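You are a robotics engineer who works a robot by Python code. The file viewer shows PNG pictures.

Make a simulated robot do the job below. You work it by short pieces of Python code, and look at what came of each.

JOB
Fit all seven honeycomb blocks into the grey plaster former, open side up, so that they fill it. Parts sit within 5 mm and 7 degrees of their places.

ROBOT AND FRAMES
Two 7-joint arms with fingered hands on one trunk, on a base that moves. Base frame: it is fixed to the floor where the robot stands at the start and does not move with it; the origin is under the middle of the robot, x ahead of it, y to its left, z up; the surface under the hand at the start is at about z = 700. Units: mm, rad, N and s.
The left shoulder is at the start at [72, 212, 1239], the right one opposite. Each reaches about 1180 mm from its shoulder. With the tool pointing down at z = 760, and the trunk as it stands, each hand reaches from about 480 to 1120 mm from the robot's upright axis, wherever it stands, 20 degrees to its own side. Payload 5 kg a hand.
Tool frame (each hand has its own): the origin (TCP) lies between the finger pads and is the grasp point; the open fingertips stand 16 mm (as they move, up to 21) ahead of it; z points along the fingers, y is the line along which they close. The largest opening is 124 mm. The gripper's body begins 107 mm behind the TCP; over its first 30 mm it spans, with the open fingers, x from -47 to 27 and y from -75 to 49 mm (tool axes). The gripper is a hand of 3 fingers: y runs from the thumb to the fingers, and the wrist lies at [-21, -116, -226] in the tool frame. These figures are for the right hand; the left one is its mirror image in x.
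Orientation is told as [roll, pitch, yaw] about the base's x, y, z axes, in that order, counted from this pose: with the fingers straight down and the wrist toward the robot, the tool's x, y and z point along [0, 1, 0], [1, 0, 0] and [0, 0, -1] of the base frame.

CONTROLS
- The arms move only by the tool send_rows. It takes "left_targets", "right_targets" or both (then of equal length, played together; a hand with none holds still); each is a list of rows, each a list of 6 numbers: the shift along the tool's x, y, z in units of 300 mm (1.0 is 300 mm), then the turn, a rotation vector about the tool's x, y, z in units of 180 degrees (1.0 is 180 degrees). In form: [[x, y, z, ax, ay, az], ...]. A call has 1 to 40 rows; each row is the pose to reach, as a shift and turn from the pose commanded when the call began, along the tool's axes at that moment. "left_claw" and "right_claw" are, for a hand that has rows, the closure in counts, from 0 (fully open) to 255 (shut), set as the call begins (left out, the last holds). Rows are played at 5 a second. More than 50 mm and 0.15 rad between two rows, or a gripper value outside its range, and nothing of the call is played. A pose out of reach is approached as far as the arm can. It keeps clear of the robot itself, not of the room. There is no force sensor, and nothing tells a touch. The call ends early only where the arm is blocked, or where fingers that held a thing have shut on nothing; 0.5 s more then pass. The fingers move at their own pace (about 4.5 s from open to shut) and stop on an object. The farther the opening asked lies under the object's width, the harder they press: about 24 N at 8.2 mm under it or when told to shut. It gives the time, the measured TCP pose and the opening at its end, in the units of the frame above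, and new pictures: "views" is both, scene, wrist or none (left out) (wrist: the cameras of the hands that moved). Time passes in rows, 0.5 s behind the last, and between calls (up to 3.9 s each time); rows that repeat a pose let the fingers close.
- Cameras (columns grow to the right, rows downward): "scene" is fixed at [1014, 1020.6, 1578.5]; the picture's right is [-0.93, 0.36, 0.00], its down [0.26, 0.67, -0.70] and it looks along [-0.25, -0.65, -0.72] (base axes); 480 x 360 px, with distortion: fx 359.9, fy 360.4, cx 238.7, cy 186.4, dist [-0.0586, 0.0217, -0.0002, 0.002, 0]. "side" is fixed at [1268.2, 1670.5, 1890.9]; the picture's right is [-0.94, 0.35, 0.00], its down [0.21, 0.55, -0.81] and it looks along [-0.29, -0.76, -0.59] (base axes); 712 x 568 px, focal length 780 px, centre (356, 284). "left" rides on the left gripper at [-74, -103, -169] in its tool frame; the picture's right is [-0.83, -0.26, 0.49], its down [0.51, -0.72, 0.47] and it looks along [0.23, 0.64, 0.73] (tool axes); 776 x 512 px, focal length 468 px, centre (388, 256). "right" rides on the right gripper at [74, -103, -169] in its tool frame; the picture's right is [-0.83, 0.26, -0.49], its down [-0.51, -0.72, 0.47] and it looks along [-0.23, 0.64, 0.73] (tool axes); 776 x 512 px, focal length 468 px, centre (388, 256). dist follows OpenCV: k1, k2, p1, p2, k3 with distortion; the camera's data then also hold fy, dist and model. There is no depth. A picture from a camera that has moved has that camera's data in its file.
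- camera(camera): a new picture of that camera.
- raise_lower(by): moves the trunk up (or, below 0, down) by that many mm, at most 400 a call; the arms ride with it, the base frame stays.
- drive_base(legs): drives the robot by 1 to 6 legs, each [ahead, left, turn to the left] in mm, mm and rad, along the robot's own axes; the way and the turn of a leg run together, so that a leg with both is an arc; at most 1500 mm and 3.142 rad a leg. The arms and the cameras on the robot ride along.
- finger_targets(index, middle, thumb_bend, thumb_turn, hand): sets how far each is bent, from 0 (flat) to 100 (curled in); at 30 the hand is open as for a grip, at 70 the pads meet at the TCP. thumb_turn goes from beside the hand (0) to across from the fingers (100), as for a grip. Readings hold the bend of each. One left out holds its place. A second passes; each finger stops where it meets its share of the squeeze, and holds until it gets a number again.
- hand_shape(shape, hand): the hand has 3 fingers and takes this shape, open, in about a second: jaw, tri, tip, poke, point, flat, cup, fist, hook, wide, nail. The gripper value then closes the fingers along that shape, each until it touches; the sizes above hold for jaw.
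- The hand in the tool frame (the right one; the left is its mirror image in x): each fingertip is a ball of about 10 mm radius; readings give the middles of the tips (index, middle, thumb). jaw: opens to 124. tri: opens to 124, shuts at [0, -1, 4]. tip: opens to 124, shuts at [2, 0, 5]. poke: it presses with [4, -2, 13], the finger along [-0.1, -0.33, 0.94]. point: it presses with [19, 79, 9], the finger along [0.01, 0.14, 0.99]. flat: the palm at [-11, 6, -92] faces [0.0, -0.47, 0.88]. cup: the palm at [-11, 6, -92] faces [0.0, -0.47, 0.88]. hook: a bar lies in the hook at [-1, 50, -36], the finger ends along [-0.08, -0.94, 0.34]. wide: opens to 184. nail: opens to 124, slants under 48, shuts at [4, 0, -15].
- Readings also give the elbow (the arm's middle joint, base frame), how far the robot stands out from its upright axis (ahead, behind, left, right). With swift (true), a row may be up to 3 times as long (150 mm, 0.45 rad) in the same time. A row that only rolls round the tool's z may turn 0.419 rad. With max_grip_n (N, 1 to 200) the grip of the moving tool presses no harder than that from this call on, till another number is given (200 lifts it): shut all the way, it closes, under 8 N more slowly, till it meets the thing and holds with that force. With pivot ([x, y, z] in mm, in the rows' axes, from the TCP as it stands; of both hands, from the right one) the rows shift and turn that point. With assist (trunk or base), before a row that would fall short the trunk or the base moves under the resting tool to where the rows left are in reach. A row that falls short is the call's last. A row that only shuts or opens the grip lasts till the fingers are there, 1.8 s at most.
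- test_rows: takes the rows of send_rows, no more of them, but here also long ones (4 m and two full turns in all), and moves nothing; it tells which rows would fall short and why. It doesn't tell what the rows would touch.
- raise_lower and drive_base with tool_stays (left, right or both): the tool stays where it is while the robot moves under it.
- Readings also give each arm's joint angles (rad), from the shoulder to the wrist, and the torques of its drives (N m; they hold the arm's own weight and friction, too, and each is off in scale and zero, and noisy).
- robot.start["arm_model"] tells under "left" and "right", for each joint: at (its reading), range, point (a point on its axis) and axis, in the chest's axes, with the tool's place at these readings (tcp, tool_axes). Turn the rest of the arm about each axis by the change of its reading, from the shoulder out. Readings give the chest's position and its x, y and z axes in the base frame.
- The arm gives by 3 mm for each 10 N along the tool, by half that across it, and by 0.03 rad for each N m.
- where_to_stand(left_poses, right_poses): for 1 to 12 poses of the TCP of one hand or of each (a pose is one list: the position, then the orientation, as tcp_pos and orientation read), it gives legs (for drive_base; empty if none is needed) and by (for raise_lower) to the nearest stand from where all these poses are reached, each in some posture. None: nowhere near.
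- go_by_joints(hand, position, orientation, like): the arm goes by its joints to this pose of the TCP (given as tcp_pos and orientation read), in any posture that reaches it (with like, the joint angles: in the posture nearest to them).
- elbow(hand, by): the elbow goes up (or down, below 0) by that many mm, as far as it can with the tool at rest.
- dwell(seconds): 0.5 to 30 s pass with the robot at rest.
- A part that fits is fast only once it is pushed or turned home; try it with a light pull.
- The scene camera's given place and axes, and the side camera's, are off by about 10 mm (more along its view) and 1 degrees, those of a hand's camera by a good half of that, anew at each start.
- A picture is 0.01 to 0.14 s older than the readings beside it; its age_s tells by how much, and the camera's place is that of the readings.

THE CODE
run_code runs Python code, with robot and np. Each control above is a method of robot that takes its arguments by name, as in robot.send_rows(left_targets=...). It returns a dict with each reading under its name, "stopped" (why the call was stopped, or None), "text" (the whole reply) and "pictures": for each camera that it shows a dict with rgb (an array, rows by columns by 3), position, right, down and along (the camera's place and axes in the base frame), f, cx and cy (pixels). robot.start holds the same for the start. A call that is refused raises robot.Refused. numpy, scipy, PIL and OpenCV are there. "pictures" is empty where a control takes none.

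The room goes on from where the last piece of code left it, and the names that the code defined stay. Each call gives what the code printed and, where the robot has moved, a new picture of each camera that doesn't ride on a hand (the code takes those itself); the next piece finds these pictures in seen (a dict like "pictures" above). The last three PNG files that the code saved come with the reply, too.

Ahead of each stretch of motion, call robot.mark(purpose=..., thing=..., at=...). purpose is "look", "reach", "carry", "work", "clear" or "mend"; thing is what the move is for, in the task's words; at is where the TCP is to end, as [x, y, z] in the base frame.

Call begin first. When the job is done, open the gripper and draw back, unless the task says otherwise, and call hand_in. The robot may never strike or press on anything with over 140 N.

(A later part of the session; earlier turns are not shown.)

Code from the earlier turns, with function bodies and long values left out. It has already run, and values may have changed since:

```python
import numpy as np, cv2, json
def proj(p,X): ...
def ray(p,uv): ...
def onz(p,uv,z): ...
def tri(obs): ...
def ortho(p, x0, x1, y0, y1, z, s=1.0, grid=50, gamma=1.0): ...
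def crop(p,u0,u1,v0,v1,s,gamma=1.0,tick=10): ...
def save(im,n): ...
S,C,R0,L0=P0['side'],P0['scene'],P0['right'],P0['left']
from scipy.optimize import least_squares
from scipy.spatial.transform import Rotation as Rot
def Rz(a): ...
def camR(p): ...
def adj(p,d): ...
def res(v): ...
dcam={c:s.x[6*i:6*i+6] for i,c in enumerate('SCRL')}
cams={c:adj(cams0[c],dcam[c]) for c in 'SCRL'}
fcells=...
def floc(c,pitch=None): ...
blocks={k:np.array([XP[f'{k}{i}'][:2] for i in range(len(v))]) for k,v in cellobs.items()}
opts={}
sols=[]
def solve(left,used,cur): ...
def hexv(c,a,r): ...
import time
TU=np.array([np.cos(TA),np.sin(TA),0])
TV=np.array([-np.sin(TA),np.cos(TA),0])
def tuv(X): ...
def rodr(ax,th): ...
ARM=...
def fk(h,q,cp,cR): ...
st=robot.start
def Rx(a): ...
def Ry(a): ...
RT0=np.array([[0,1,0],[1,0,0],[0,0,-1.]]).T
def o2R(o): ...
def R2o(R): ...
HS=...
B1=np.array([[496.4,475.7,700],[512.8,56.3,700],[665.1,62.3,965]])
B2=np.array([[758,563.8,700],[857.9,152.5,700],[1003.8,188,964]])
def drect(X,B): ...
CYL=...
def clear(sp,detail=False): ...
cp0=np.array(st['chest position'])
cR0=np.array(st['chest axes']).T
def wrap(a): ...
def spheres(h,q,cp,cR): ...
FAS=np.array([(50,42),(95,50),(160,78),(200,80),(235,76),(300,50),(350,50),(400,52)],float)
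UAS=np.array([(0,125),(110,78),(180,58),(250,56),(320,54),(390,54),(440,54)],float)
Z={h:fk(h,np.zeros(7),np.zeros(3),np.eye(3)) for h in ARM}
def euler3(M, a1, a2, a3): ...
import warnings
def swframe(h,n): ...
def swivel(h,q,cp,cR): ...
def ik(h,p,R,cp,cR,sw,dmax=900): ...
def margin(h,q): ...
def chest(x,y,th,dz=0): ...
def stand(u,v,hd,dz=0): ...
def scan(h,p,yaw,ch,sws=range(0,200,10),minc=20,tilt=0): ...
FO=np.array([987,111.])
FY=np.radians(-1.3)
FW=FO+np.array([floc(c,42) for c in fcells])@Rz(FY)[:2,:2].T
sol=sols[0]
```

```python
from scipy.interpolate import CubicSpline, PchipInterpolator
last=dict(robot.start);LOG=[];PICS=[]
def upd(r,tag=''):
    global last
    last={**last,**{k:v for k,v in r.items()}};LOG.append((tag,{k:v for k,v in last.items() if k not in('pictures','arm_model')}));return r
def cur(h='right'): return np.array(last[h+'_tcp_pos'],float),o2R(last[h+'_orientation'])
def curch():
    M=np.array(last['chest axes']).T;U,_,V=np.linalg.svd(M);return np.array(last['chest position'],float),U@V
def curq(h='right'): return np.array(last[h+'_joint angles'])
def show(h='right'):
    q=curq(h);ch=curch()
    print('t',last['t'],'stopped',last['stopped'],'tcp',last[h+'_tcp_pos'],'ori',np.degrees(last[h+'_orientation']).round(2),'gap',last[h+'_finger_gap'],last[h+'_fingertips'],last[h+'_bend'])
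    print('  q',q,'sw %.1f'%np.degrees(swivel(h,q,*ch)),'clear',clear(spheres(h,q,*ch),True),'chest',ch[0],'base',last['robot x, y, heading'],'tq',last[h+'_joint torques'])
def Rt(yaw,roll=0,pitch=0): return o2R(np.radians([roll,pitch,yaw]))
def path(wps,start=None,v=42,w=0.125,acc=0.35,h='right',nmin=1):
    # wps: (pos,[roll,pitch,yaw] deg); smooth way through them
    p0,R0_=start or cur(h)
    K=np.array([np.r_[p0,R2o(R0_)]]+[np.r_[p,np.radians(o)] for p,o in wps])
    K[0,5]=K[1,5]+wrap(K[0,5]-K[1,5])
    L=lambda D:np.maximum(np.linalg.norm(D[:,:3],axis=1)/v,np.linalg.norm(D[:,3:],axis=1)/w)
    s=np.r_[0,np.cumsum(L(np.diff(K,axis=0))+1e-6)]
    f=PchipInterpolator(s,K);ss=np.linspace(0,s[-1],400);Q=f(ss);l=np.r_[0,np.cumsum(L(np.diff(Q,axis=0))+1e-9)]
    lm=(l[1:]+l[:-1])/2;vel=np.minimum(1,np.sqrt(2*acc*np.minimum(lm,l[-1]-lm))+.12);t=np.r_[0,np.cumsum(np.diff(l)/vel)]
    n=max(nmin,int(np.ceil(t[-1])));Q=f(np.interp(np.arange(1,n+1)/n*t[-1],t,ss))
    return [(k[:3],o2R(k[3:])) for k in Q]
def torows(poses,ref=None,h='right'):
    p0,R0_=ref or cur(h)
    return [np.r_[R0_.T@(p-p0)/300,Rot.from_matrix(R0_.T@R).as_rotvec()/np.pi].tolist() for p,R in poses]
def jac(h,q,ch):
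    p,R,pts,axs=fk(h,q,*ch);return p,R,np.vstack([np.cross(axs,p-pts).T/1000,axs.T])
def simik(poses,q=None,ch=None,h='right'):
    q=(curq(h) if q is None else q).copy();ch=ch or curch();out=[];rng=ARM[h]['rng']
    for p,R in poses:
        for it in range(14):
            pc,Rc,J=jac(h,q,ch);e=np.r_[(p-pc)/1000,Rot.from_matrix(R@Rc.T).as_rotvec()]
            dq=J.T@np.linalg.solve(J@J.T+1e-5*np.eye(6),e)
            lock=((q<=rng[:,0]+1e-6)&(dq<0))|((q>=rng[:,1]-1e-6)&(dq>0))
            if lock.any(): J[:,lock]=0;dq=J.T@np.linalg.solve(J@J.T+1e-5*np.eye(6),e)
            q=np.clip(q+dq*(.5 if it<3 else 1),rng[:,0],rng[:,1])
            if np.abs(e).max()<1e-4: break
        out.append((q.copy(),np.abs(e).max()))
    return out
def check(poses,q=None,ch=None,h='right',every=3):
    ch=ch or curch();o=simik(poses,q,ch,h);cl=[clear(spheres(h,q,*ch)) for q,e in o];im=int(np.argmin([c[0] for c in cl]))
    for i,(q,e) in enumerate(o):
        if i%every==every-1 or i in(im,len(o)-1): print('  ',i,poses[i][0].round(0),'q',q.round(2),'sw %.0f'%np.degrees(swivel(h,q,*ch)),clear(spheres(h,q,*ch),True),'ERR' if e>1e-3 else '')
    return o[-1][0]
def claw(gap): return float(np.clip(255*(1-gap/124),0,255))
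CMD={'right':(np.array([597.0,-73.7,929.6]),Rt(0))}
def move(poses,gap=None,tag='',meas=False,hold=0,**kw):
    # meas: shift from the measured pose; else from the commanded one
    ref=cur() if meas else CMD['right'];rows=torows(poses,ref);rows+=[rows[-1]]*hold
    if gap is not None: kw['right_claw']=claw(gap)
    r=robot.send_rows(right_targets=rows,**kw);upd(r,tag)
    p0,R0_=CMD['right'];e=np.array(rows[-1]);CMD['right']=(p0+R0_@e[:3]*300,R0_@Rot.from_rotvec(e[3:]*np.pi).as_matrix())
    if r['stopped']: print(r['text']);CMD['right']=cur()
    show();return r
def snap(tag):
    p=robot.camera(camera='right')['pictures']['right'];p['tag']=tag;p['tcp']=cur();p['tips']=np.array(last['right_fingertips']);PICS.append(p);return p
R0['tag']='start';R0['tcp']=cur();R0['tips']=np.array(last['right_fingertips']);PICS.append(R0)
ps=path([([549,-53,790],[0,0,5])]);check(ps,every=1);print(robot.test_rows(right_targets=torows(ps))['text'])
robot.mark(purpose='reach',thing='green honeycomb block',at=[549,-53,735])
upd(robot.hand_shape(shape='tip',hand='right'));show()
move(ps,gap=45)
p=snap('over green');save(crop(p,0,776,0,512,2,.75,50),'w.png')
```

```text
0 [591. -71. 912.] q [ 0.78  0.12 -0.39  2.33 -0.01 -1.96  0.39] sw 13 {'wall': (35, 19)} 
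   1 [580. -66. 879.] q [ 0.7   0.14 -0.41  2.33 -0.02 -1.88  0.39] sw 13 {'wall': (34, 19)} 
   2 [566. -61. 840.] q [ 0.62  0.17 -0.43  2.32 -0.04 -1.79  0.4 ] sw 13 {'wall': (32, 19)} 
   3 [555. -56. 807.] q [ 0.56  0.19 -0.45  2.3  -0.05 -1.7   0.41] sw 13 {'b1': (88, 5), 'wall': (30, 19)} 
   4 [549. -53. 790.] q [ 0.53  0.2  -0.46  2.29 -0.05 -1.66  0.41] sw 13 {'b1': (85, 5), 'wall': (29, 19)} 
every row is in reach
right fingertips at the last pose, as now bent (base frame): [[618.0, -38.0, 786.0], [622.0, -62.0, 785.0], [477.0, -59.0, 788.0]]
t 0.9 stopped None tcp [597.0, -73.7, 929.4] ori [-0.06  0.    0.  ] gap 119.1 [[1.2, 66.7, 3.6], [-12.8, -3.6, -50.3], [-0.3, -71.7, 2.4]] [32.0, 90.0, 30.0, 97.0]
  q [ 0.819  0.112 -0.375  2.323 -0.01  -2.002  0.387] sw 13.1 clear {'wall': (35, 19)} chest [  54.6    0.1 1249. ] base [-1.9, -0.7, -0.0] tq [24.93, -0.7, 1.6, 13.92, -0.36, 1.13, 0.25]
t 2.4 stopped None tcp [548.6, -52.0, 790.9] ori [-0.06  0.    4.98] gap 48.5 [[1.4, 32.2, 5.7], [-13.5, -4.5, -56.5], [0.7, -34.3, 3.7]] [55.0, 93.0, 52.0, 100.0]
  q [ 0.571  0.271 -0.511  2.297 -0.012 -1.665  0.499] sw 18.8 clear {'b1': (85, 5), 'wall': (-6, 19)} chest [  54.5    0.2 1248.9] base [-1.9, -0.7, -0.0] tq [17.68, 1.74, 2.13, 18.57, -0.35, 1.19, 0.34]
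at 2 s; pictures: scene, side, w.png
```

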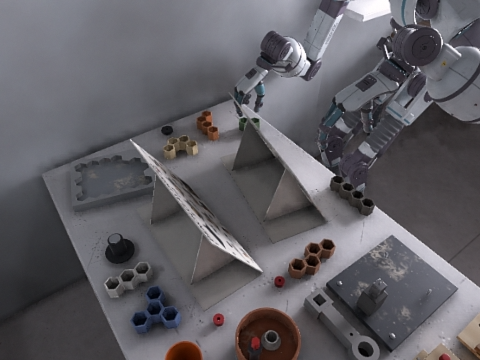

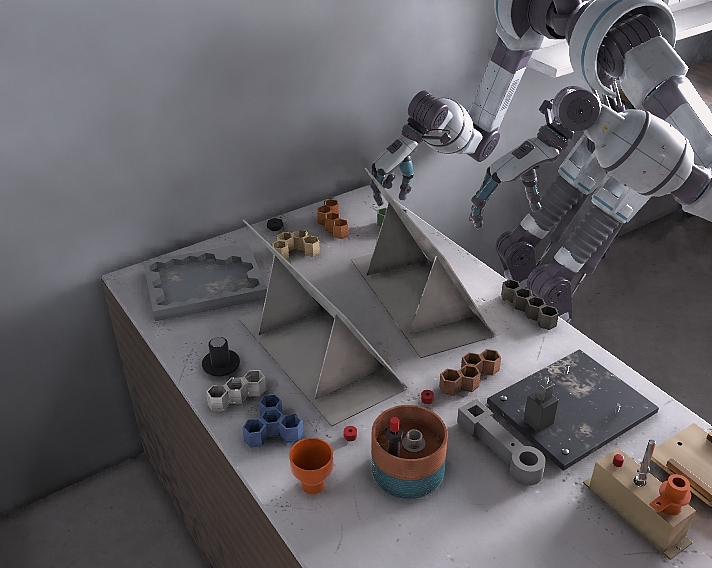

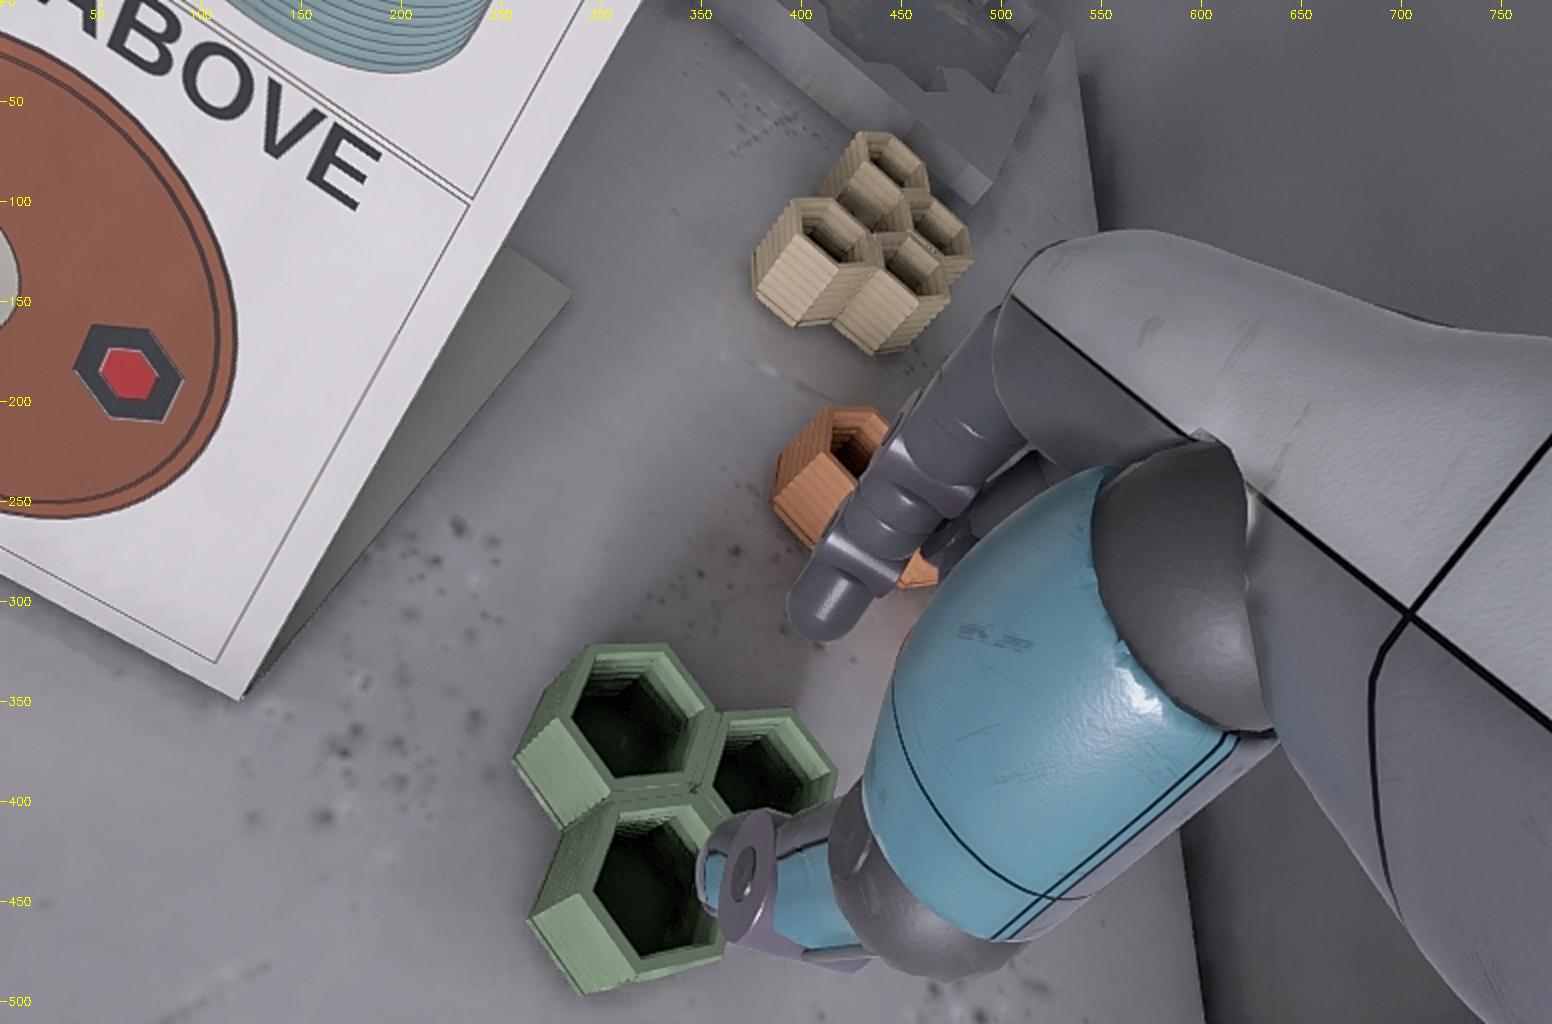

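```python
from scipy.ndimage import map_coordinates, gaussian_filter
DIRS=np.array([[np.cos(i*np.pi/3),np.sin(i*np.pi/3)] for i in range(6)]);T30=np.tan(np.pi/6)
UL=np.array([floc(c,1.0) for c in fcells])   # lattice cells, unit pitch, former frame
CELLS={k:sorted(sol[k]) for k in blocks};CELLS['former']=list(range(26))
CEN={k:UL[v].mean(0) for k,v in CELLS.items()}
LC={k:UL[v]-CEN[k] for k,v in CELLS.items()}  # each thing's cells round its middle, turned as in the former
def mkedges(k):
    # a point = pitch*A + r*B, z ; kind 0 outer top,1 inner top,2 upright,3 bottom; former: 4 rim,5 upright,6 floor
    Cc=LC[k];E=[]
    has=lambda x:np.linalg.norm(Cc-x,axis=1).min()<.1
    for c in Cc:
        for i,d in enumerate(DIRS):
            t=np.array([-d[1],d[0]])*T30;free=not has(c+d);nxt=not has(c+DIRS[(i+1)%6])
            for a,b in((-.8,-.05),(.05,.8)):
                if k=='former':
                    if free: E+=[(4,*c,*(d+a*t),0,*(d+b*t),0),(6,*c,*(d+a*t),-1,*(d+b*t),-1)]
                else:
                    E.append((1,*c,*(d+a*t),0,*(d+b*t),0))
                    if free: E+=[(0,*c,*(d+a*t),0,*(d+b*t),0),(3,*c,*(d+a*t),-1,*(d+b*t),-1)]
            if free and k!='former' and nxt:
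                for a,b in((-.08,-.48),(-.5,-.9)): E.append((2,*c,*(d+t),a,*(d+t),b))
            if free and k=='former' and nxt: E.append((5,*c,*(d+t),-.15,*(d+t),-.85))
    return np.array(E)
EDG={k:mkedges(k) for k in LC}
PAR={'shape':np.array([42.,20.,16.7,21.7,39.,17.]),'cam':dcam['R'].copy()*np.array([1,1,.5,1,1,1]),'zb':np.array([740.])}  # pitch, ro, ri, rf, h, depth
PRI={'shape':(PAR['shape'].copy(),np.array([1,1,1,1,2,2.])),'cam':(np.zeros(6),np.array([3,3,6,.007,.007,.007])),'zb':(np.array([740.]),np.array([5.]))}
INST={}
def addinst(name,k,pose,frame='w',sig=(10,10,.05,.0005,.0005,.1),zrel=False):
    INST[name]=dict(k=k,frame=frame,zrel=zrel);PAR[name]=np.array(pose,float);PRI[name]=(PAR[name].copy(),np.array(sig,float))
def ipose(name,p=None,par=None):
    par=par or PAR;v=par[name];I=INST[name];t=v[:3].copy();R=Rot.from_rotvec([v[3],v[4],0]).as_matrix()@Rz(v[5])
    if I['zrel']: t[2]+=par['zb'][0]
    if I['frame']=='t':
        tp,tR=p['tcp'];H=tR@RT0.T;t=tp+H@t;R=H@R
    return t,R
def epts(E,t,R,sh):
    kd=E[:,0].astype(int);r=np.array([sh[1],sh[2],sh[1],sh[1],sh[3],sh[3],sh[3]])[kd][:,None];h=np.where(kd<4,sh[4],sh[5])
    a=np.c_[sh[0]*E[:,1:3]+r*E[:,3:5],h*E[:,5]];b=np.c_[sh[0]*E[:,1:3]+r*E[:,6:8],h*E[:,8]]
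    return a@R.T+t,b@R.T+t
def pcam(p,par=None,held=False):
    par=par or PAR;d=par['cam']
    if not held and 'n_'+p['tag'] in par: d=d+par['n_'+p['tag']]
    return adj(p,d)
def occl(p,X):
    c=pcam(p)['position'];sh=PAR['shape'];hid=np.zeros(len(X),bool)
    for n in p['inst']:
        t,R=ipose(n,p);k=INST[n]['k'];Y=(X-t)@R;D=(c-t)@R-Y
        if k=='former':
            low=Y[:,2]<-.5;s=-Y[:,2]/D[:,2]
            for f in(.15,.5,1):
                Q=Y[:,:2]+D[:,:2]*(s*f)[:,None];ins=(((Q[:,None]-LC[k]*sh[0])@DIRS.T).max(2)<sh[3]+.02).any(1)
                hid|=low&~ins&(np.abs(Q[:,0])<150)&(np.abs(Q[:,1])<115)
            continue
        N=np.vstack([np.c_[DIRS,np.zeros(6)],[0,0,1],[0,0,-1]]);off=np.r_[[sh[1]-.15]*6,-.15,sh[4]]
        for cc in LC[k]*sh[0]:
            a=off-(Y-np.r_[cc,0])@N.T;b=D@N.T;s=a/np.where(np.abs(b)<1e-9,1e-9,b)
            hid|=np.maximum(np.where(b<0,s,-9).max(1),0)<np.where(b>=0,s,9).min(1)
    return hid
def handmask(p):
    if 'mask' in p: return p['mask']
    m=np.zeros((512,776),np.uint8);c=pcam(p,held=True);tp,tR=p['tcp'];ti=p['tips']
    cv2.fillPoly(m,[np.array([(776,160),(700,148),(570,108),(520,118),(495,148),(480,250),(445,315),(425,390),(408,415),(420,480),(776,512)],np.int32)],1)
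    for a,b,r in[(ti[0],ti[0]+[0,0,-14],10.5),(ti[0]+[0,0,-17],ti[0]+[1,0,-42],14),(ti[0]+[1,0,-42],np.array([8,42,-85]),15),(ti[2],ti[2]+[0,0,-16],11.5),(ti[2]+[0,0,-22],ti[2]*[1,.7,1]+[0,-14,-55],15)]:
        for f in np.linspace(0,1,8):
            X=tp+tR@(a+(b-a)*f);cv2.circle(m,tuple(proj(c,X).round().astype(int).tolist()),int(r*c['f']/((X-c['position'])@c['along']))+2,1,-1)
    return m
def match(p,rad,only=None,thr=2.5):
    if 'sm' not in p: p['sm']=[gaussian_filter(p['rgb'][...,i].astype(float),.6) for i in range(3)]
    m=handmask(p);out={};ss=np.arange(-rad-1,rad+1.01,.25)
    for n in p['inst']:
        if (only and n not in only) or n in p.get('skip',()): continue
        E=EDG[INST[n]['k']];c=pcam(p,held=INST[n]['frame']=='t');A,B=epts(E,*ipose(n,p),PAR['shape']);a=proj(c,A);b=proj(c,B)
        ok=~occl(p,A)&~occl(p,B)&((A-c['position'])@c['along']>50)
        for q in(a,b):
            ins=(q[:,0]>4)&(q[:,0]<771)&(q[:,1]>4)&(q[:,1]<507);ok&=ins;qi=np.where(ins[:,None],q,0).astype(int);ok&=m[qi[:,1],qi[:,0]]==0
        L=np.linalg.norm(b-a,axis=1);ok&=L>3
        if not ok.any(): continue
        E,a,b,L=E[ok],a[ok],b[ok],L[ok];nr=np.stack([-(b-a)[:,1],(b-a)[:,0]],1)/L[:,None]
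        G=a[:,None,None]+(b-a)[:,None,None]*np.linspace(0,1,9)[None,:,None,None]+nr[:,None,None]*ss[None,None,:,None]
        pr=np.stack([map_coordinates(ch,[G[...,1],G[...,0]],order=1,mode='nearest').mean(1) for ch in p['sm']],-1)
        g=np.linalg.norm(pr[:,4:]-pr[:,:-4],axis=2)/np.sqrt(3);s2=ss[2:-2]
        pk=np.zeros_like(g);pk[:,1:-1]=np.where((g[:,1:-1]>=g[:,2:])&(g[:,1:-1]>g[:,:-2])&(g[:,1:-1]>thr*(.5 if INST[n]['k']=='former' else 1)),np.sqrt(g[:,1:-1]),0)
        sc=pk*np.exp(-.5*(s2/(rad*.6))**2);j=sc.argmax(1);ii=np.arange(len(j));ok=sc[ii,j]>0;j=np.clip(j,1,len(s2)-2)
        den=g[ii,j-1]-2*g[ii,j]+g[ii,j+1];o=s2[j]+.25*.5*(g[ii,j-1]-g[ii,j+1])/np.where(np.abs(den)<1e-9,1,den)
        if ok.any(): out[n]=(E[ok],((a+b)/2+nr*o[:,None])[ok],nr[ok],np.minimum(1,np.sqrt(g[ii,j]/6))[ok])
    return out
def eres(p,M,par):
    r=[]
    for n,(E,uv,nr,w) in M.items():
        c=pcam(p,par,INST[n]['frame']=='t');A,B=epts(E,*ipose(n,p,par),par['shape']);r.append((((proj(c,A)+proj(c,B))/2-uv)*nr).sum(1)*w/.5)
    r=np.concatenate(r) if r else np.zeros(0)
    return np.sign(r)*np.sqrt(np.log1p(r*r))
def fit(pics,free,rads=(5,3,2,1.5),only=None,verb=True):
    sz=np.cumsum([0]+[len(PAR[n]) for n in free]);sc=np.concatenate([PRI[n][1] for n in free]);mu=np.concatenate([PRI[n][0] for n in free])
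    for rad in rads:
        Ms=[match(p,rad,only) for p in pics]
        def f(z):
            v=mu+z*sc;par=dict(PAR);par.update({n:v[sz[i]:sz[i+1]] for i,n in enumerate(free)})
            return np.concatenate([eres(p,M,par) for p,M in zip(pics,Ms)]+[z])
        s=least_squares(f,(np.concatenate([PAR[n] for n in free])-mu)/sc,method='lm',max_nfev=25*(len(mu)+1));v=mu+s.x*sc
        PAR.update({n:v[sz[i]:sz[i+1]].copy() for i,n in enumerate(free)})
    sd=np.sqrt(np.diag(np.linalg.inv(s.jac.T@s.jac)))*sc
    if verb:
        for p,M in zip(pics,Ms): print(' ',p['tag'],{n:(len(m[0]),round(float(np.median(np.abs(eres(p,{n:m},PAR)))*.5),2)) for n,m in M.items()})
        for i,n in enumerate(free):
            k=np.array([1,1,1,57.296,57.296,57.296])[:len(PAR[n])] if n!='shape' else 1
            print('  ',n,(PAR[n]*k).round(2),'+-',(sd[sz[i]:sz[i+1]]*k).round(2))
def setpic(p,inst):
    p['inst']=list(inst);n='n_'+p['tag'];PAR[n]=np.zeros(6);PRI[n]=(np.zeros(6),np.array([.2,.2,.2,.0008,.0008,.0008]))
def overlay(p,box=(0,776,0,512),s=2,gamma=.7):
    im=crop(p,*box,s,gamma,50 if s<4 else 20);m=handmask(p)
    for n in p['inst']:
        E=EDG[INST[n]['k']];c=pcam(p,held=INST[n]['frame']=='t');A,B=epts(E,*ipose(n,p),PAR['shape']);ok=~occl(p,A)&~occl(p,B)&((A-c['position'])@c['along']>50)
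        for a,b in zip(proj(c,A)[ok],proj(c,B)[ok]):
            q=((a+b)/2).astype(int)
            if 0<=q[0]<776 and 0<=q[1]<512 and not m[q[1],q[0]]:
                a,b=a*.8+b*.2,a*.2+b*.8
                cv2.line(im,tuple((((a-[box[0],box[2]]+.5)*s-.5)*16).astype(int).tolist()),tuple((((b-[box[0],box[2]]+.5)*s-.5)*16).astype(int).tolist()),(255,0,0) if INST[n]['k']!='former' else (0,255,255),1,cv2.LINE_AA,4)
    return im
def initpose(k,which):
    rot,idx=[o for o in opts[k][sol[k]] if abs(o[0]-which)<8][0];A=UL[idx]-CEN[k];B=blocks[k]-blocks[k].mean(0)
    return [*blocks[k].mean(0),0,0,0,np.arctan2((A[:,0]*B[:,1]-A[:,1]*B[:,0]).sum(),(A*B).sum())]
for k,w in dict(green=-35,cream=-115,orange=76,dark=76,brown=-113,white=-11,blue=41).items(): addinst(k+'0',k,initpose(k,w),zrel=True)
addinst('former','former',[*FW.mean(0),729.2,0,0,FY],sig=(10,10,3,.0005,.0005,.1))
for p in PICS: setpic(p,['green0','cream0','orange0','former'])
for i,p in enumerate(PICS): save(overlay(p,(120,560,0,512),2.5),f'w{i}.png')
```

```text
at 2 s; pictures: w0.png, w1.png
```

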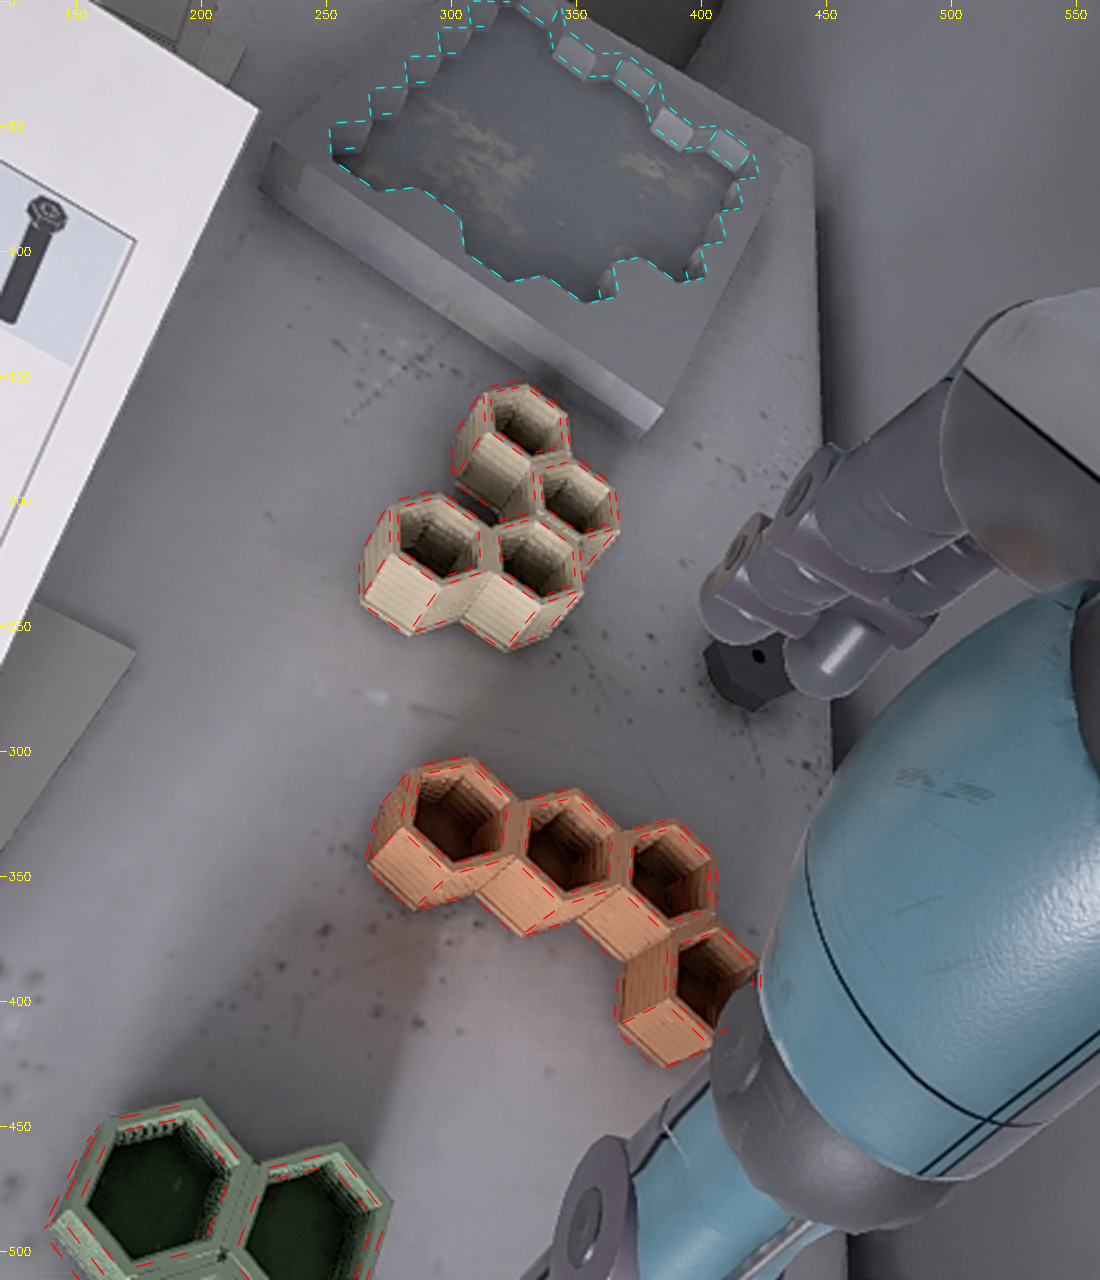

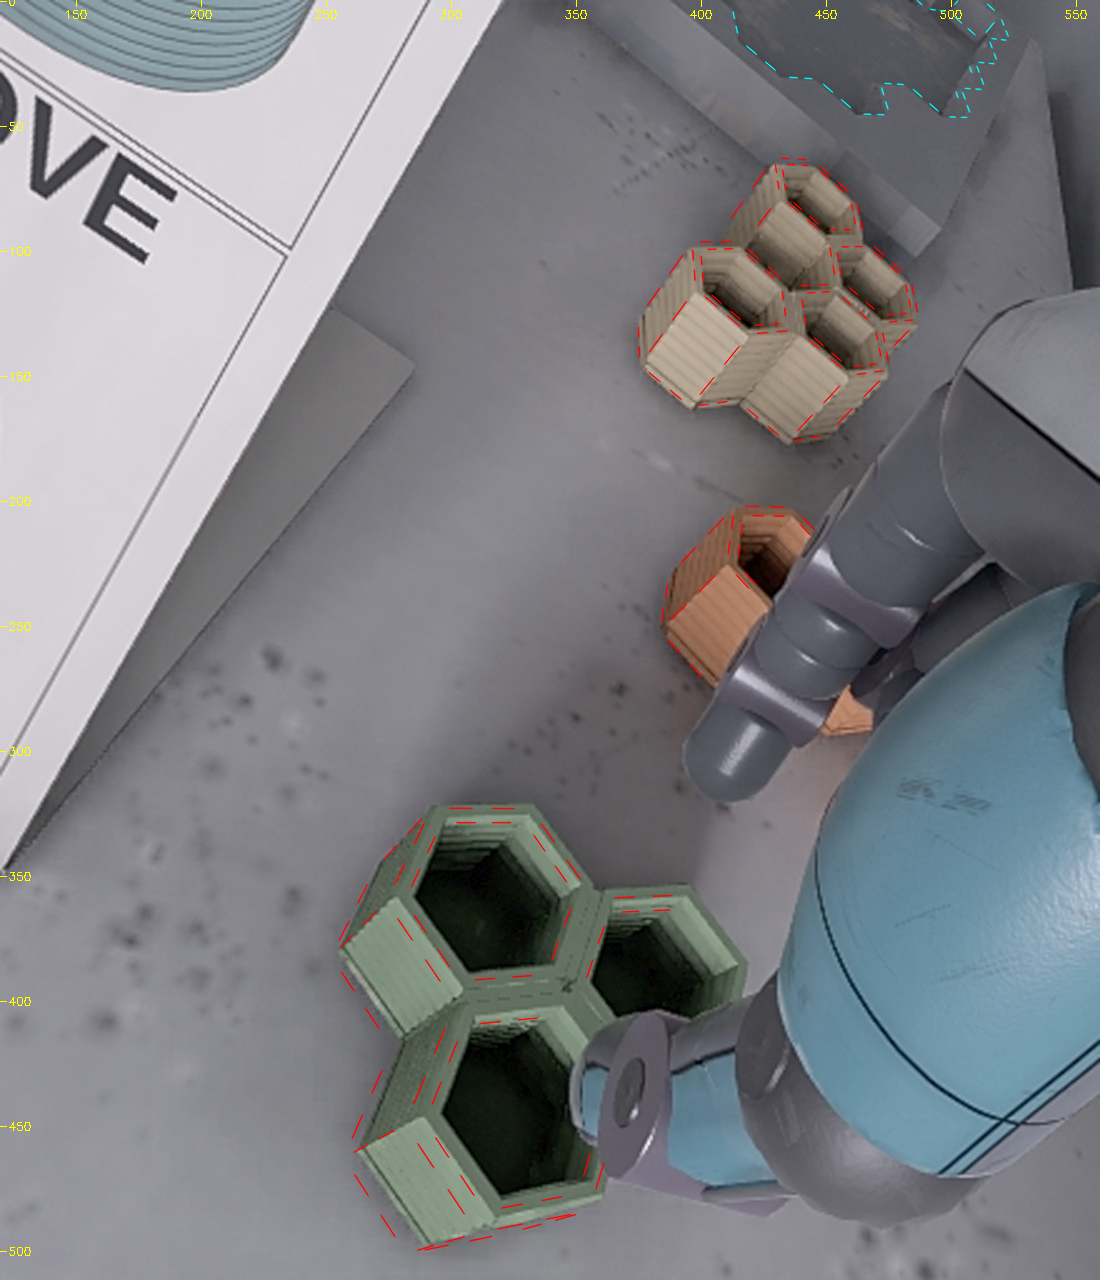

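```python
_eres=eres
def eres(p,M,par,extra=True):
    r=[_eres(p,M,par)]
    if extra and len(M)!=1:
        for X,uv in p.get('balls',[]): r.append((proj(pcam(p,par,True),p['tcp'][0]+p['tcp'][1]@X)-uv)/1.0)
    return np.concatenate(r)
PICS[0]['balls']=[(PICS[0]['tips'][1],np.array([450.5,263])),(PICS[0]['tips'][0],np.array([415.5,242]))]
PICS[1]['balls']=[(PICS[1]['tips'][0],np.array([411,302]))]
for p in PICS:
    for X,uv in p['balls']: print(proj(pcam(p,None,True),p['tcp'][0]+p['tcp'][1]@X),uv)
PAR['green0'][:2]+=[1.0,-1.0]
for n in ['green0','cream0','orange0','former']: fit(PICS,[n],rads=(4,3),only=[n],verb=False)
t0=time.time()
fit(PICS,['cam','zb','shape','green0','cream0','orange0','former']+['n_'+p['tag'] for p in PICS],rads=(4,3,3,2,2,1.5));print(time.time()-t0)
for p in PICS:
    for X,uv in p['balls']: print(proj(pcam(p,None,True),p['tcp'][0]+p['tcp'][1]@X),uv)
save(overlay(PICS[0],(120,560,0,512),2.5),'w0.png');save(overlay(PICS[1],(240,440,280,512),5),'w1.png')
```

```text
[453.954 260.4  ] [450.5 263. ]
[415.237 238.302] [415.5 242. ]
[407.105 299.5  ] [411 302]
  start {'green0': (38, 0.45), 'cream0': (109, 0.22), 'orange0': (104, 0.22), 'former': (91, 0.08)}
  over green {'green0': (52, 0.37), 'cream0': (103, 0.25), 'orange0': (19, 0.19), 'former': (31, 0.05)}
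   cam [-1.92 -0.04 -7.52  0.6   0.16  0.18] +- [0.72 0.79 2.47 0.15 0.15 0.2 ]
   zb [741.23] +- [1.68]
   shape [42.34 19.86 16.91 20.96 39.52 17.93] +- [0.14 0.08 0.07 0.19 0.22 0.27]
   green0 [540.63 -50.11  -0.     0.     0.    32.62] +- [1.61 0.78 0.05 0.03 0.03 0.31]
   cream0 [835.35 -27.87  -0.     0.     0.01 114.94] +- [1.76 1.35 0.05 0.03 0.03 0.29]
   orange0 [ 697.41 -118.02    0.01    0.      0.01  -76.05] +- [1.58 0.91 0.05 0.03 0.03 0.28]
   former [1099.97   42.78  731.6    -0.01   -0.     -1.49] +- [2.53 2.52 1.75 0.03 0.03 0.28]
   n_start [ 0.06  0.11 -0.11  0.    0.02  0.  ] +- [0.19 0.19 0.18 0.04 0.04 0.04]
   n_over green [-0.06 -0.1   0.12  0.   -0.02 -0.01] +- [0.19 0.19 0.18 0.04 0.04 0.04]
6.15869140625
[453.761 263.185] [450.5 263. ]
[415.526 241.609] [415.5 242. ]
[407.887 302.054] [411 302]
at 2 s; pictures: w0.png, w1.png
```

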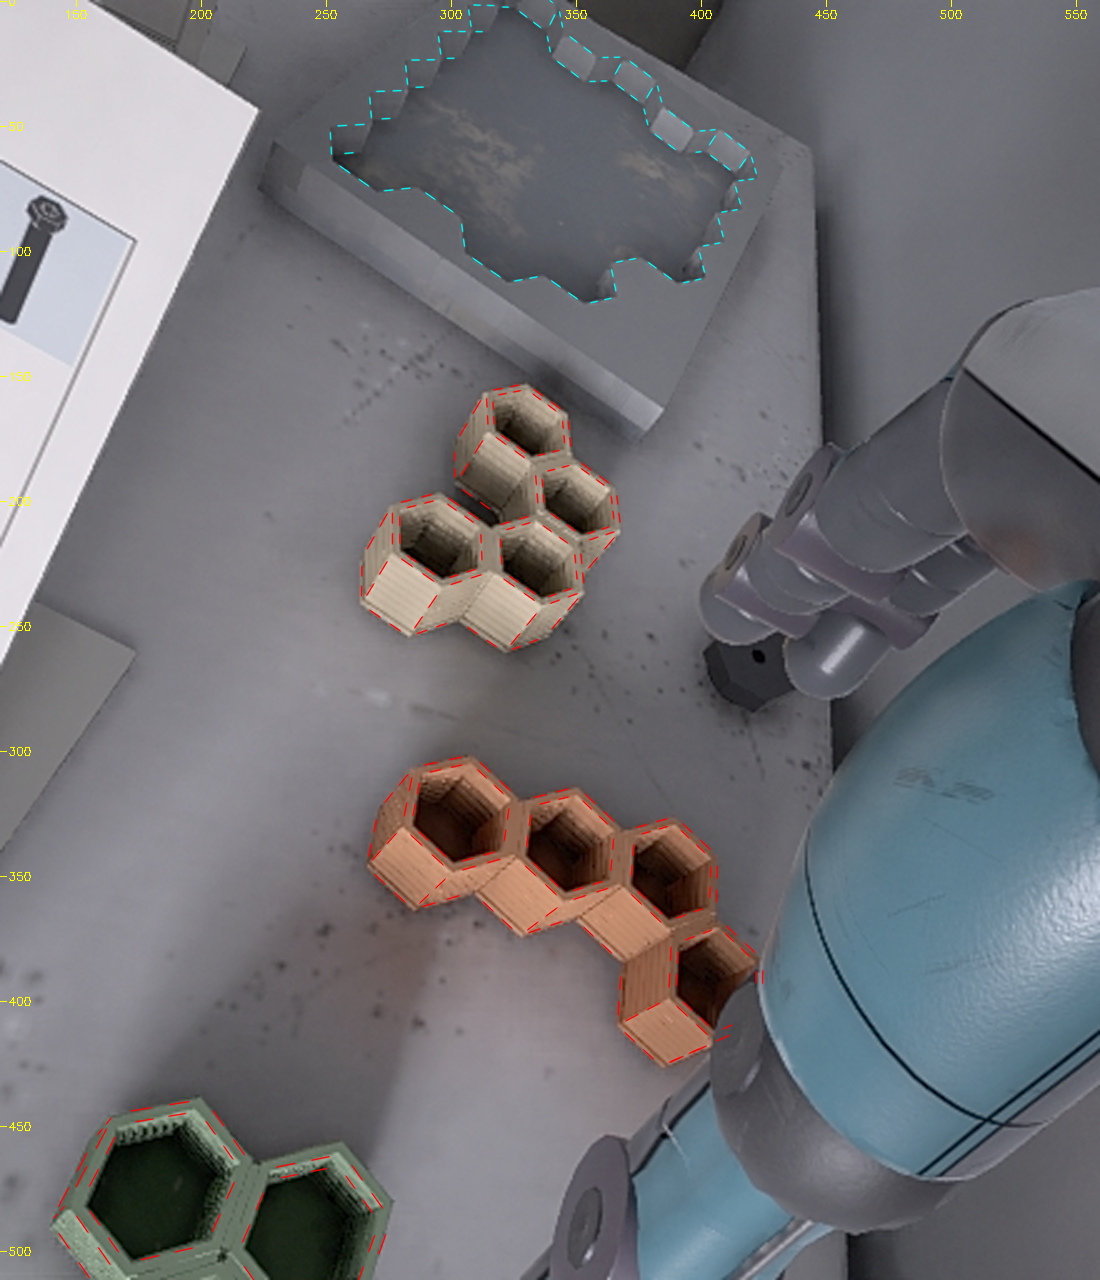

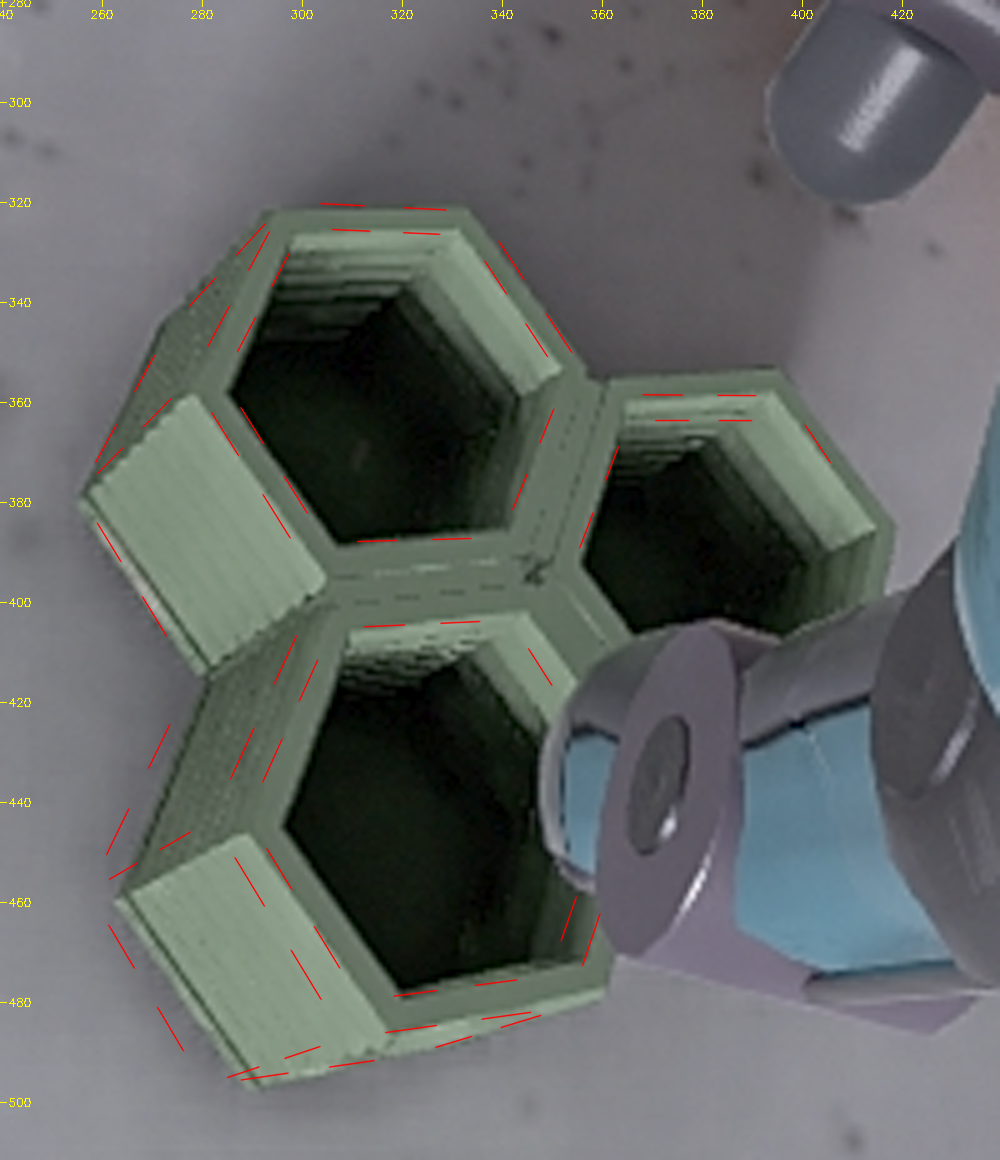

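```python
def coarse(p,n,r=5,ra=6,step=1.0,astep=1.0,zs=(0,)):
    if 'sm' not in p: p['sm']=[gaussian_filter(p['rgb'][...,i].astype(float),.6) for i in range(3)]
    if 'st' not in p:
        gy=np.stack([np.gradient(c,axis=0) for c in p['sm']]);gx=np.stack([np.gradient(c,axis=1) for c in p['sm']])
        p['st']=[(gx*gx).mean(0),(gx*gy).mean(0),(gy*gy).mean(0)]
    E=EDG[INST[n]['k']];c=pcam(p,held=INST[n]['frame']=='t');m=handmask(p);A,B=epts(E,*ipose(n,p),PAR['shape']);ok=~occl(p,A)&~occl(p,B)
    q=proj(c,(A+B)/2);ins=(q[:,0]>8)&(q[:,0]<767)&(q[:,1]>8)&(q[:,1]<503);qi=np.where(ins[:,None],q,0).astype(int);E=E[ok&ins&(m[qi[:,1],qi[:,0]]==0)]
    v0=PAR[n].copy();g=np.arange(-r,r+.01,step);D=np.array([[x,y,z] for x in g for y in g for z in zs]);best=[]
    Dw=D@(p['tcp'][1]@RT0.T).T if INST[n]['frame']=='t' else D
    for da in np.radians(np.arange(-ra,ra+.01,astep)):
        par=dict(PAR);par[n]=v0+[0,0,0,0,0,da];A,B=epts(E,*ipose(n,p,par),PAR['shape']);a=proj(c,A+Dw[:,None]);b=proj(c,B+Dw[:,None]);d=b-a;d/=np.linalg.norm(d,axis=-1,keepdims=True)+1e-9
        G=a[...,None,:]+(b-a)[...,None,:]*np.array([.15,.5,.85])[:,None];xx,xy,yy=[map_coordinates(s,[G[...,1],G[...,0]],order=1,mode='nearest').mean(-1) for s in p['st']]
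        gn=xx*d[...,1]**2-2*xy*d[...,0]*d[...,1]+yy*d[...,0]**2;gt=xx+yy-gn;sc=(np.clip(gn-2*gt,0,400)**.25).mean(1);j=sc.argmax();best.append((sc[j],D[j],da))
    s,d,da=max(best,key=lambda t:t[0]);PAR[n]=v0+np.r_[d,0,0,da];print('  coarse',n,len(E),round(s,2),d,round(np.degrees(da),1))
coarse(PICS[1],'green0');coarse(PICS[0],'cream0',3,3);coarse(PICS[0],'orange0',3,3)
fit(PICS,['cam','zb','shape','green0','cream0','orange0','former']+['n_'+p['tag'] for p in PICS],rads=(3,2,2,1.5,1.5))
for p in PICS:
    for X,uv in p['balls']: print(proj(pcam(p,None,True),p['tcp'][0]+p['tcp'][1]@X),uv)
save(overlay(PICS[1],(240,440,280,512),5),'w1.png')
p=dict(cams['S']);p['rgb']=seen['side']['rgb'];p2=dict(cams['C']);p2['rgb']=seen['scene']['rgb']
print(last['right_elbow'],tuv(np.array(last['right_elbow'])),last['stands out'],proj(p,last['right_elbow']),proj(p2,last['right_elbow']))
save(np.hstack([crop(p,400,540,80,200,5,.9,20),crop(p2,250,350,10,110,6,.9,20)]),'c1.png')
```

```text
coarse green0 64 3.34 [ 2. -1.  0.] 4.0
  coarse cream0 114 3.63 [1. 0. 0.] 0.0
  coarse orange0 110 3.62 [0. 0. 0.] 0.0
  start {'green0': (38, 0.31), 'cream0': (110, 0.22), 'orange0': (104, 0.2), 'former': (90, 0.09)}
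  over green {'green0': (62, 0.26), 'cream0': (103, 0.24), 'orange0': (19, 0.17), 'former': (31, 0.08)}
   cam [-2.13 -0.32 -7.78  0.53  0.2   0.14] +- [0.71 0.79 2.47 0.15 0.15 0.2 ]
   zb [741.31] +- [1.68]
   shape [42.33 19.81 16.87 20.92 39.71 18.02] +- [0.14 0.08 0.07 0.19 0.23 0.27]
   green0 [542.23 -50.87  -0.01   0.01   0.01  36.67] +- [1.6  0.78 0.05 0.03 0.03 0.29]
   cream0 [834.99 -28.    -0.     0.     0.01 114.94] +- [1.76 1.34 0.05 0.03 0.03 0.28]
   orange0 [ 697.14 -118.12    0.01    0.      0.01  -76.07] +- [1.57 0.91 0.05 0.03 0.03 0.28]
   former [1099.44   42.52  731.53   -0.01    0.     -1.5 ] +- [2.53 2.51 1.75 0.03 0.03 0.28]
   n_start [ 0.05  0.12 -0.13  0.01  0.01  0.01] +- [0.19 0.19 0.18 0.04 0.04 0.04]
   n_over green [-0.04 -0.1   0.15 -0.   -0.01 -0.02] +- [0.19 0.19 0.18 0.04 0.04 0.04]
[453.708 263.177] [450.5 263. ]
[415.544 241.608] [415.5 242. ]
[407.897 302.022] [411 302]
[147.8, -323.1, 781.0] [  69. -349.  781.] [610.0, 260.0, 733.0, 406.0] [474.358 137.198] [304.495  64.143]
at 2 s; pictures: w1.png, c1.png
```

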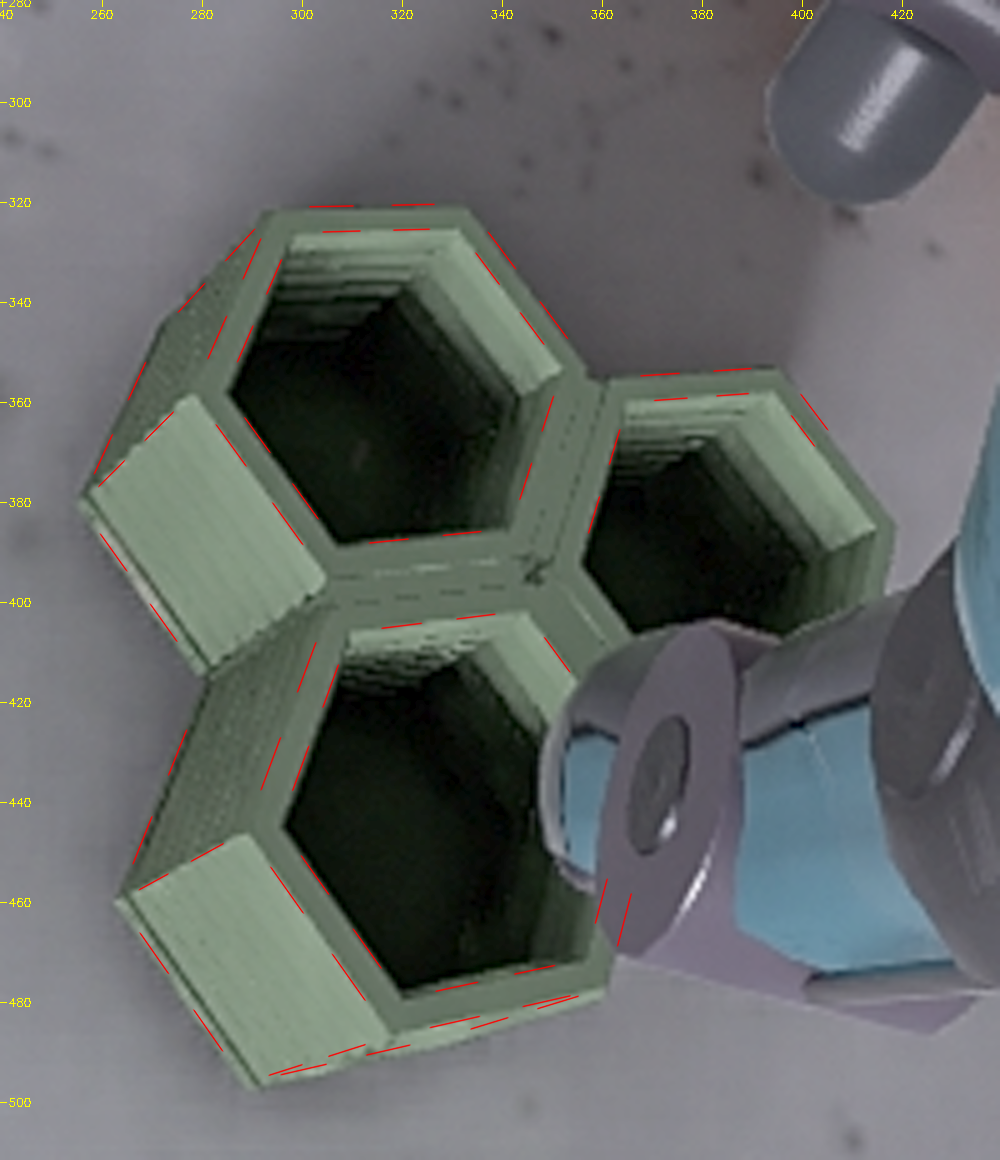

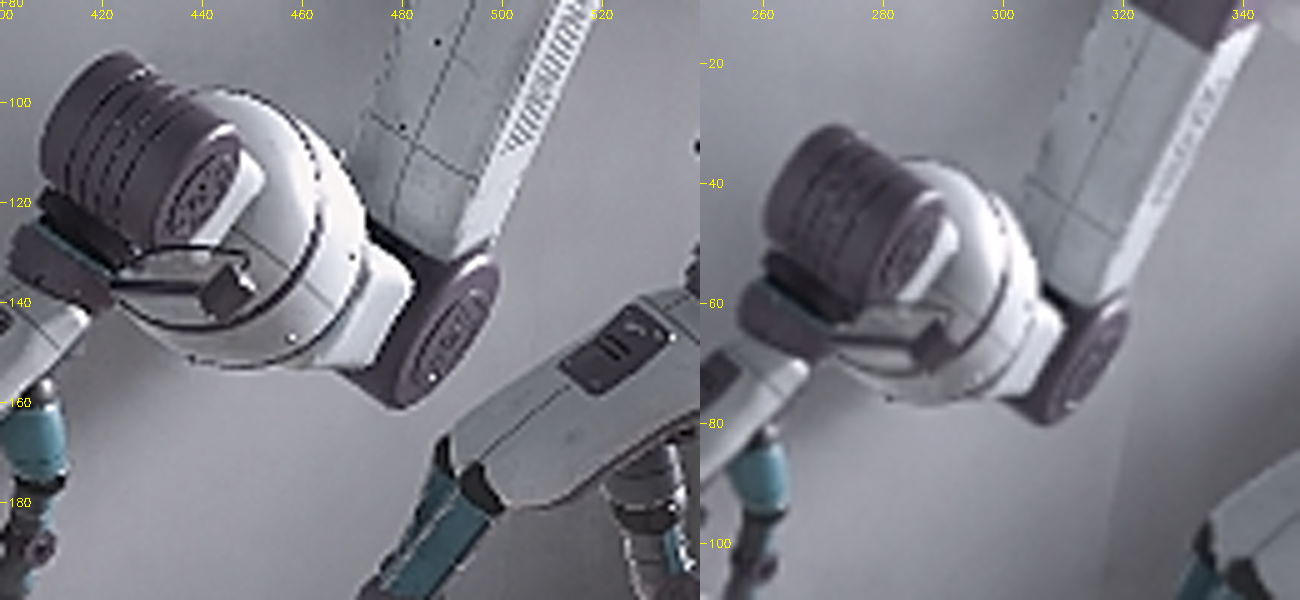

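```python
yaw=np.degrees(PAR['green0'][5])-30;R=Rt(yaw)
g=np.r_[PAR['green0'][:2],735.5]+R@[-0.5,9.7,0];print(g,yaw)
robot.mark(purpose='reach',thing='green honeycomb block',at=g.tolist())
r=upd(robot.elbow(hand='right',by=-19));print(r['text']);show()
ps=path([(np.r_[g[:2],768],[0,0,yaw]),(g,[0,0,yaw])],v=20);check(ps,every=1)
```

```text
[551.923 -50.239 735.5  ] 6.667669057084851
t: 3.3
left_tcp_pos: [490.3, 437.3, 1012.3]
left_orientation: [0.0, 0.001, -0.001]
left_finger_gap: 123.5
left_shape: jaw
left_bend: [30.0, 30.0, 30.0, 97.0]
left_fingertips: [[-9.1, 70.2, 4.1], [16.1, 71.4, 4.5], [-0.6, -72.3, 1.8]]
left_joint angles: [0.15, 1.059, 0.621, 2.429, 1.079, -1.529, 0.494]
left_joint torques: [13.07, 25.18, 15.4, 2.54, -0.32, 1.39, -0.15]
left_elbow: [33.1, 638.3, 1024.9]
right_tcp_pos: [549.8, -51.9, 790.8]
right_orientation: [0.004, 0.0, 0.087]
right_finger_gap: 46.2
right_shape: tip
right_bend: [55.0, 93.0, 56.0, 100.0]
right_fingertips: [[1.4, 32.2, 5.7], [-12.8, -4.2, -56.7], [0.2, -33.0, 3.1]]
right_joint angles: [0.503, 0.131, -0.41, 2.295, -0.082, -1.658, 0.333]
right_joint torques: [15.98, -0.29, 0.36, 18.95, -0.3, 1.18, 0.23]
right_elbow: [116.7, -259.5, 764.7]
trunk travel left (down, up): [-433.0, 130.0]
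robot x, y, heading: [-1.9, -0.7, -0.0]
stands out: [611.0, 260.0, 733.0, 340.0]
chest position: [54.5, 0.6, 1248.6]
chest axes: [[0.8893, -0.0002, -0.4573], [0.0, 1.0, -0.0004], [0.4573, 0.0003, 0.8893]]
t 3.3 stopped None tcp [549.8, -51.9, 790.8] ori [0.23 0.   4.98] gap 46.2 [[1.4, 32.2, 5.7], [-12.8, -4.2, -56.7], [0.2, -33.0, 3.1]] [55.0, 93.0, 56.0, 100.0]
  q [ 0.503  0.131 -0.41   2.295 -0.082 -1.658  0.333] sw 8.7 clear {'b1': (85, 5), 'wall': (62, 19)} chest [  54.5    0.6 1248.6] base [-1.9, -0.7, -0.0] tq [15.98, -0.29, 0.36, 18.95, -0.3, 1.18, 0.23]
   0 [551. -51. 784.] q [ 0.49  0.14 -0.41  2.28 -0.08 -1.63  0.33] sw 9 {'b1': (82, 5), 'wall': (60, 19)} 
   1 [552. -50. 771.] q [ 0.48  0.15 -0.42  2.26 -0.07 -1.6   0.32] sw 9 {'b1': (80, 5), 'wall': (57, 19)} 
   2 [552. -50. 755.] q [ 0.46  0.15 -0.42  2.24 -0.07 -1.55  0.33] sw 9 {'b1': (80, 5), 'wall': (56, 19)} 
   3 [552. -50. 742.] q [ 0.45  0.16 -0.42  2.22 -0.08 -1.52  0.33] sw 9 {'b1': (81, 5), 'wall': (56, 19)} 
   4 [552. -50. 736.] q [ 0.44  0.16 -0.42  2.21 -0.08 -1.5   0.33] sw 9 {'b1': (81, 4), 'wall': (55, 19), 'table': (84, 6)}
at 3 s; pictures: scene, side
```

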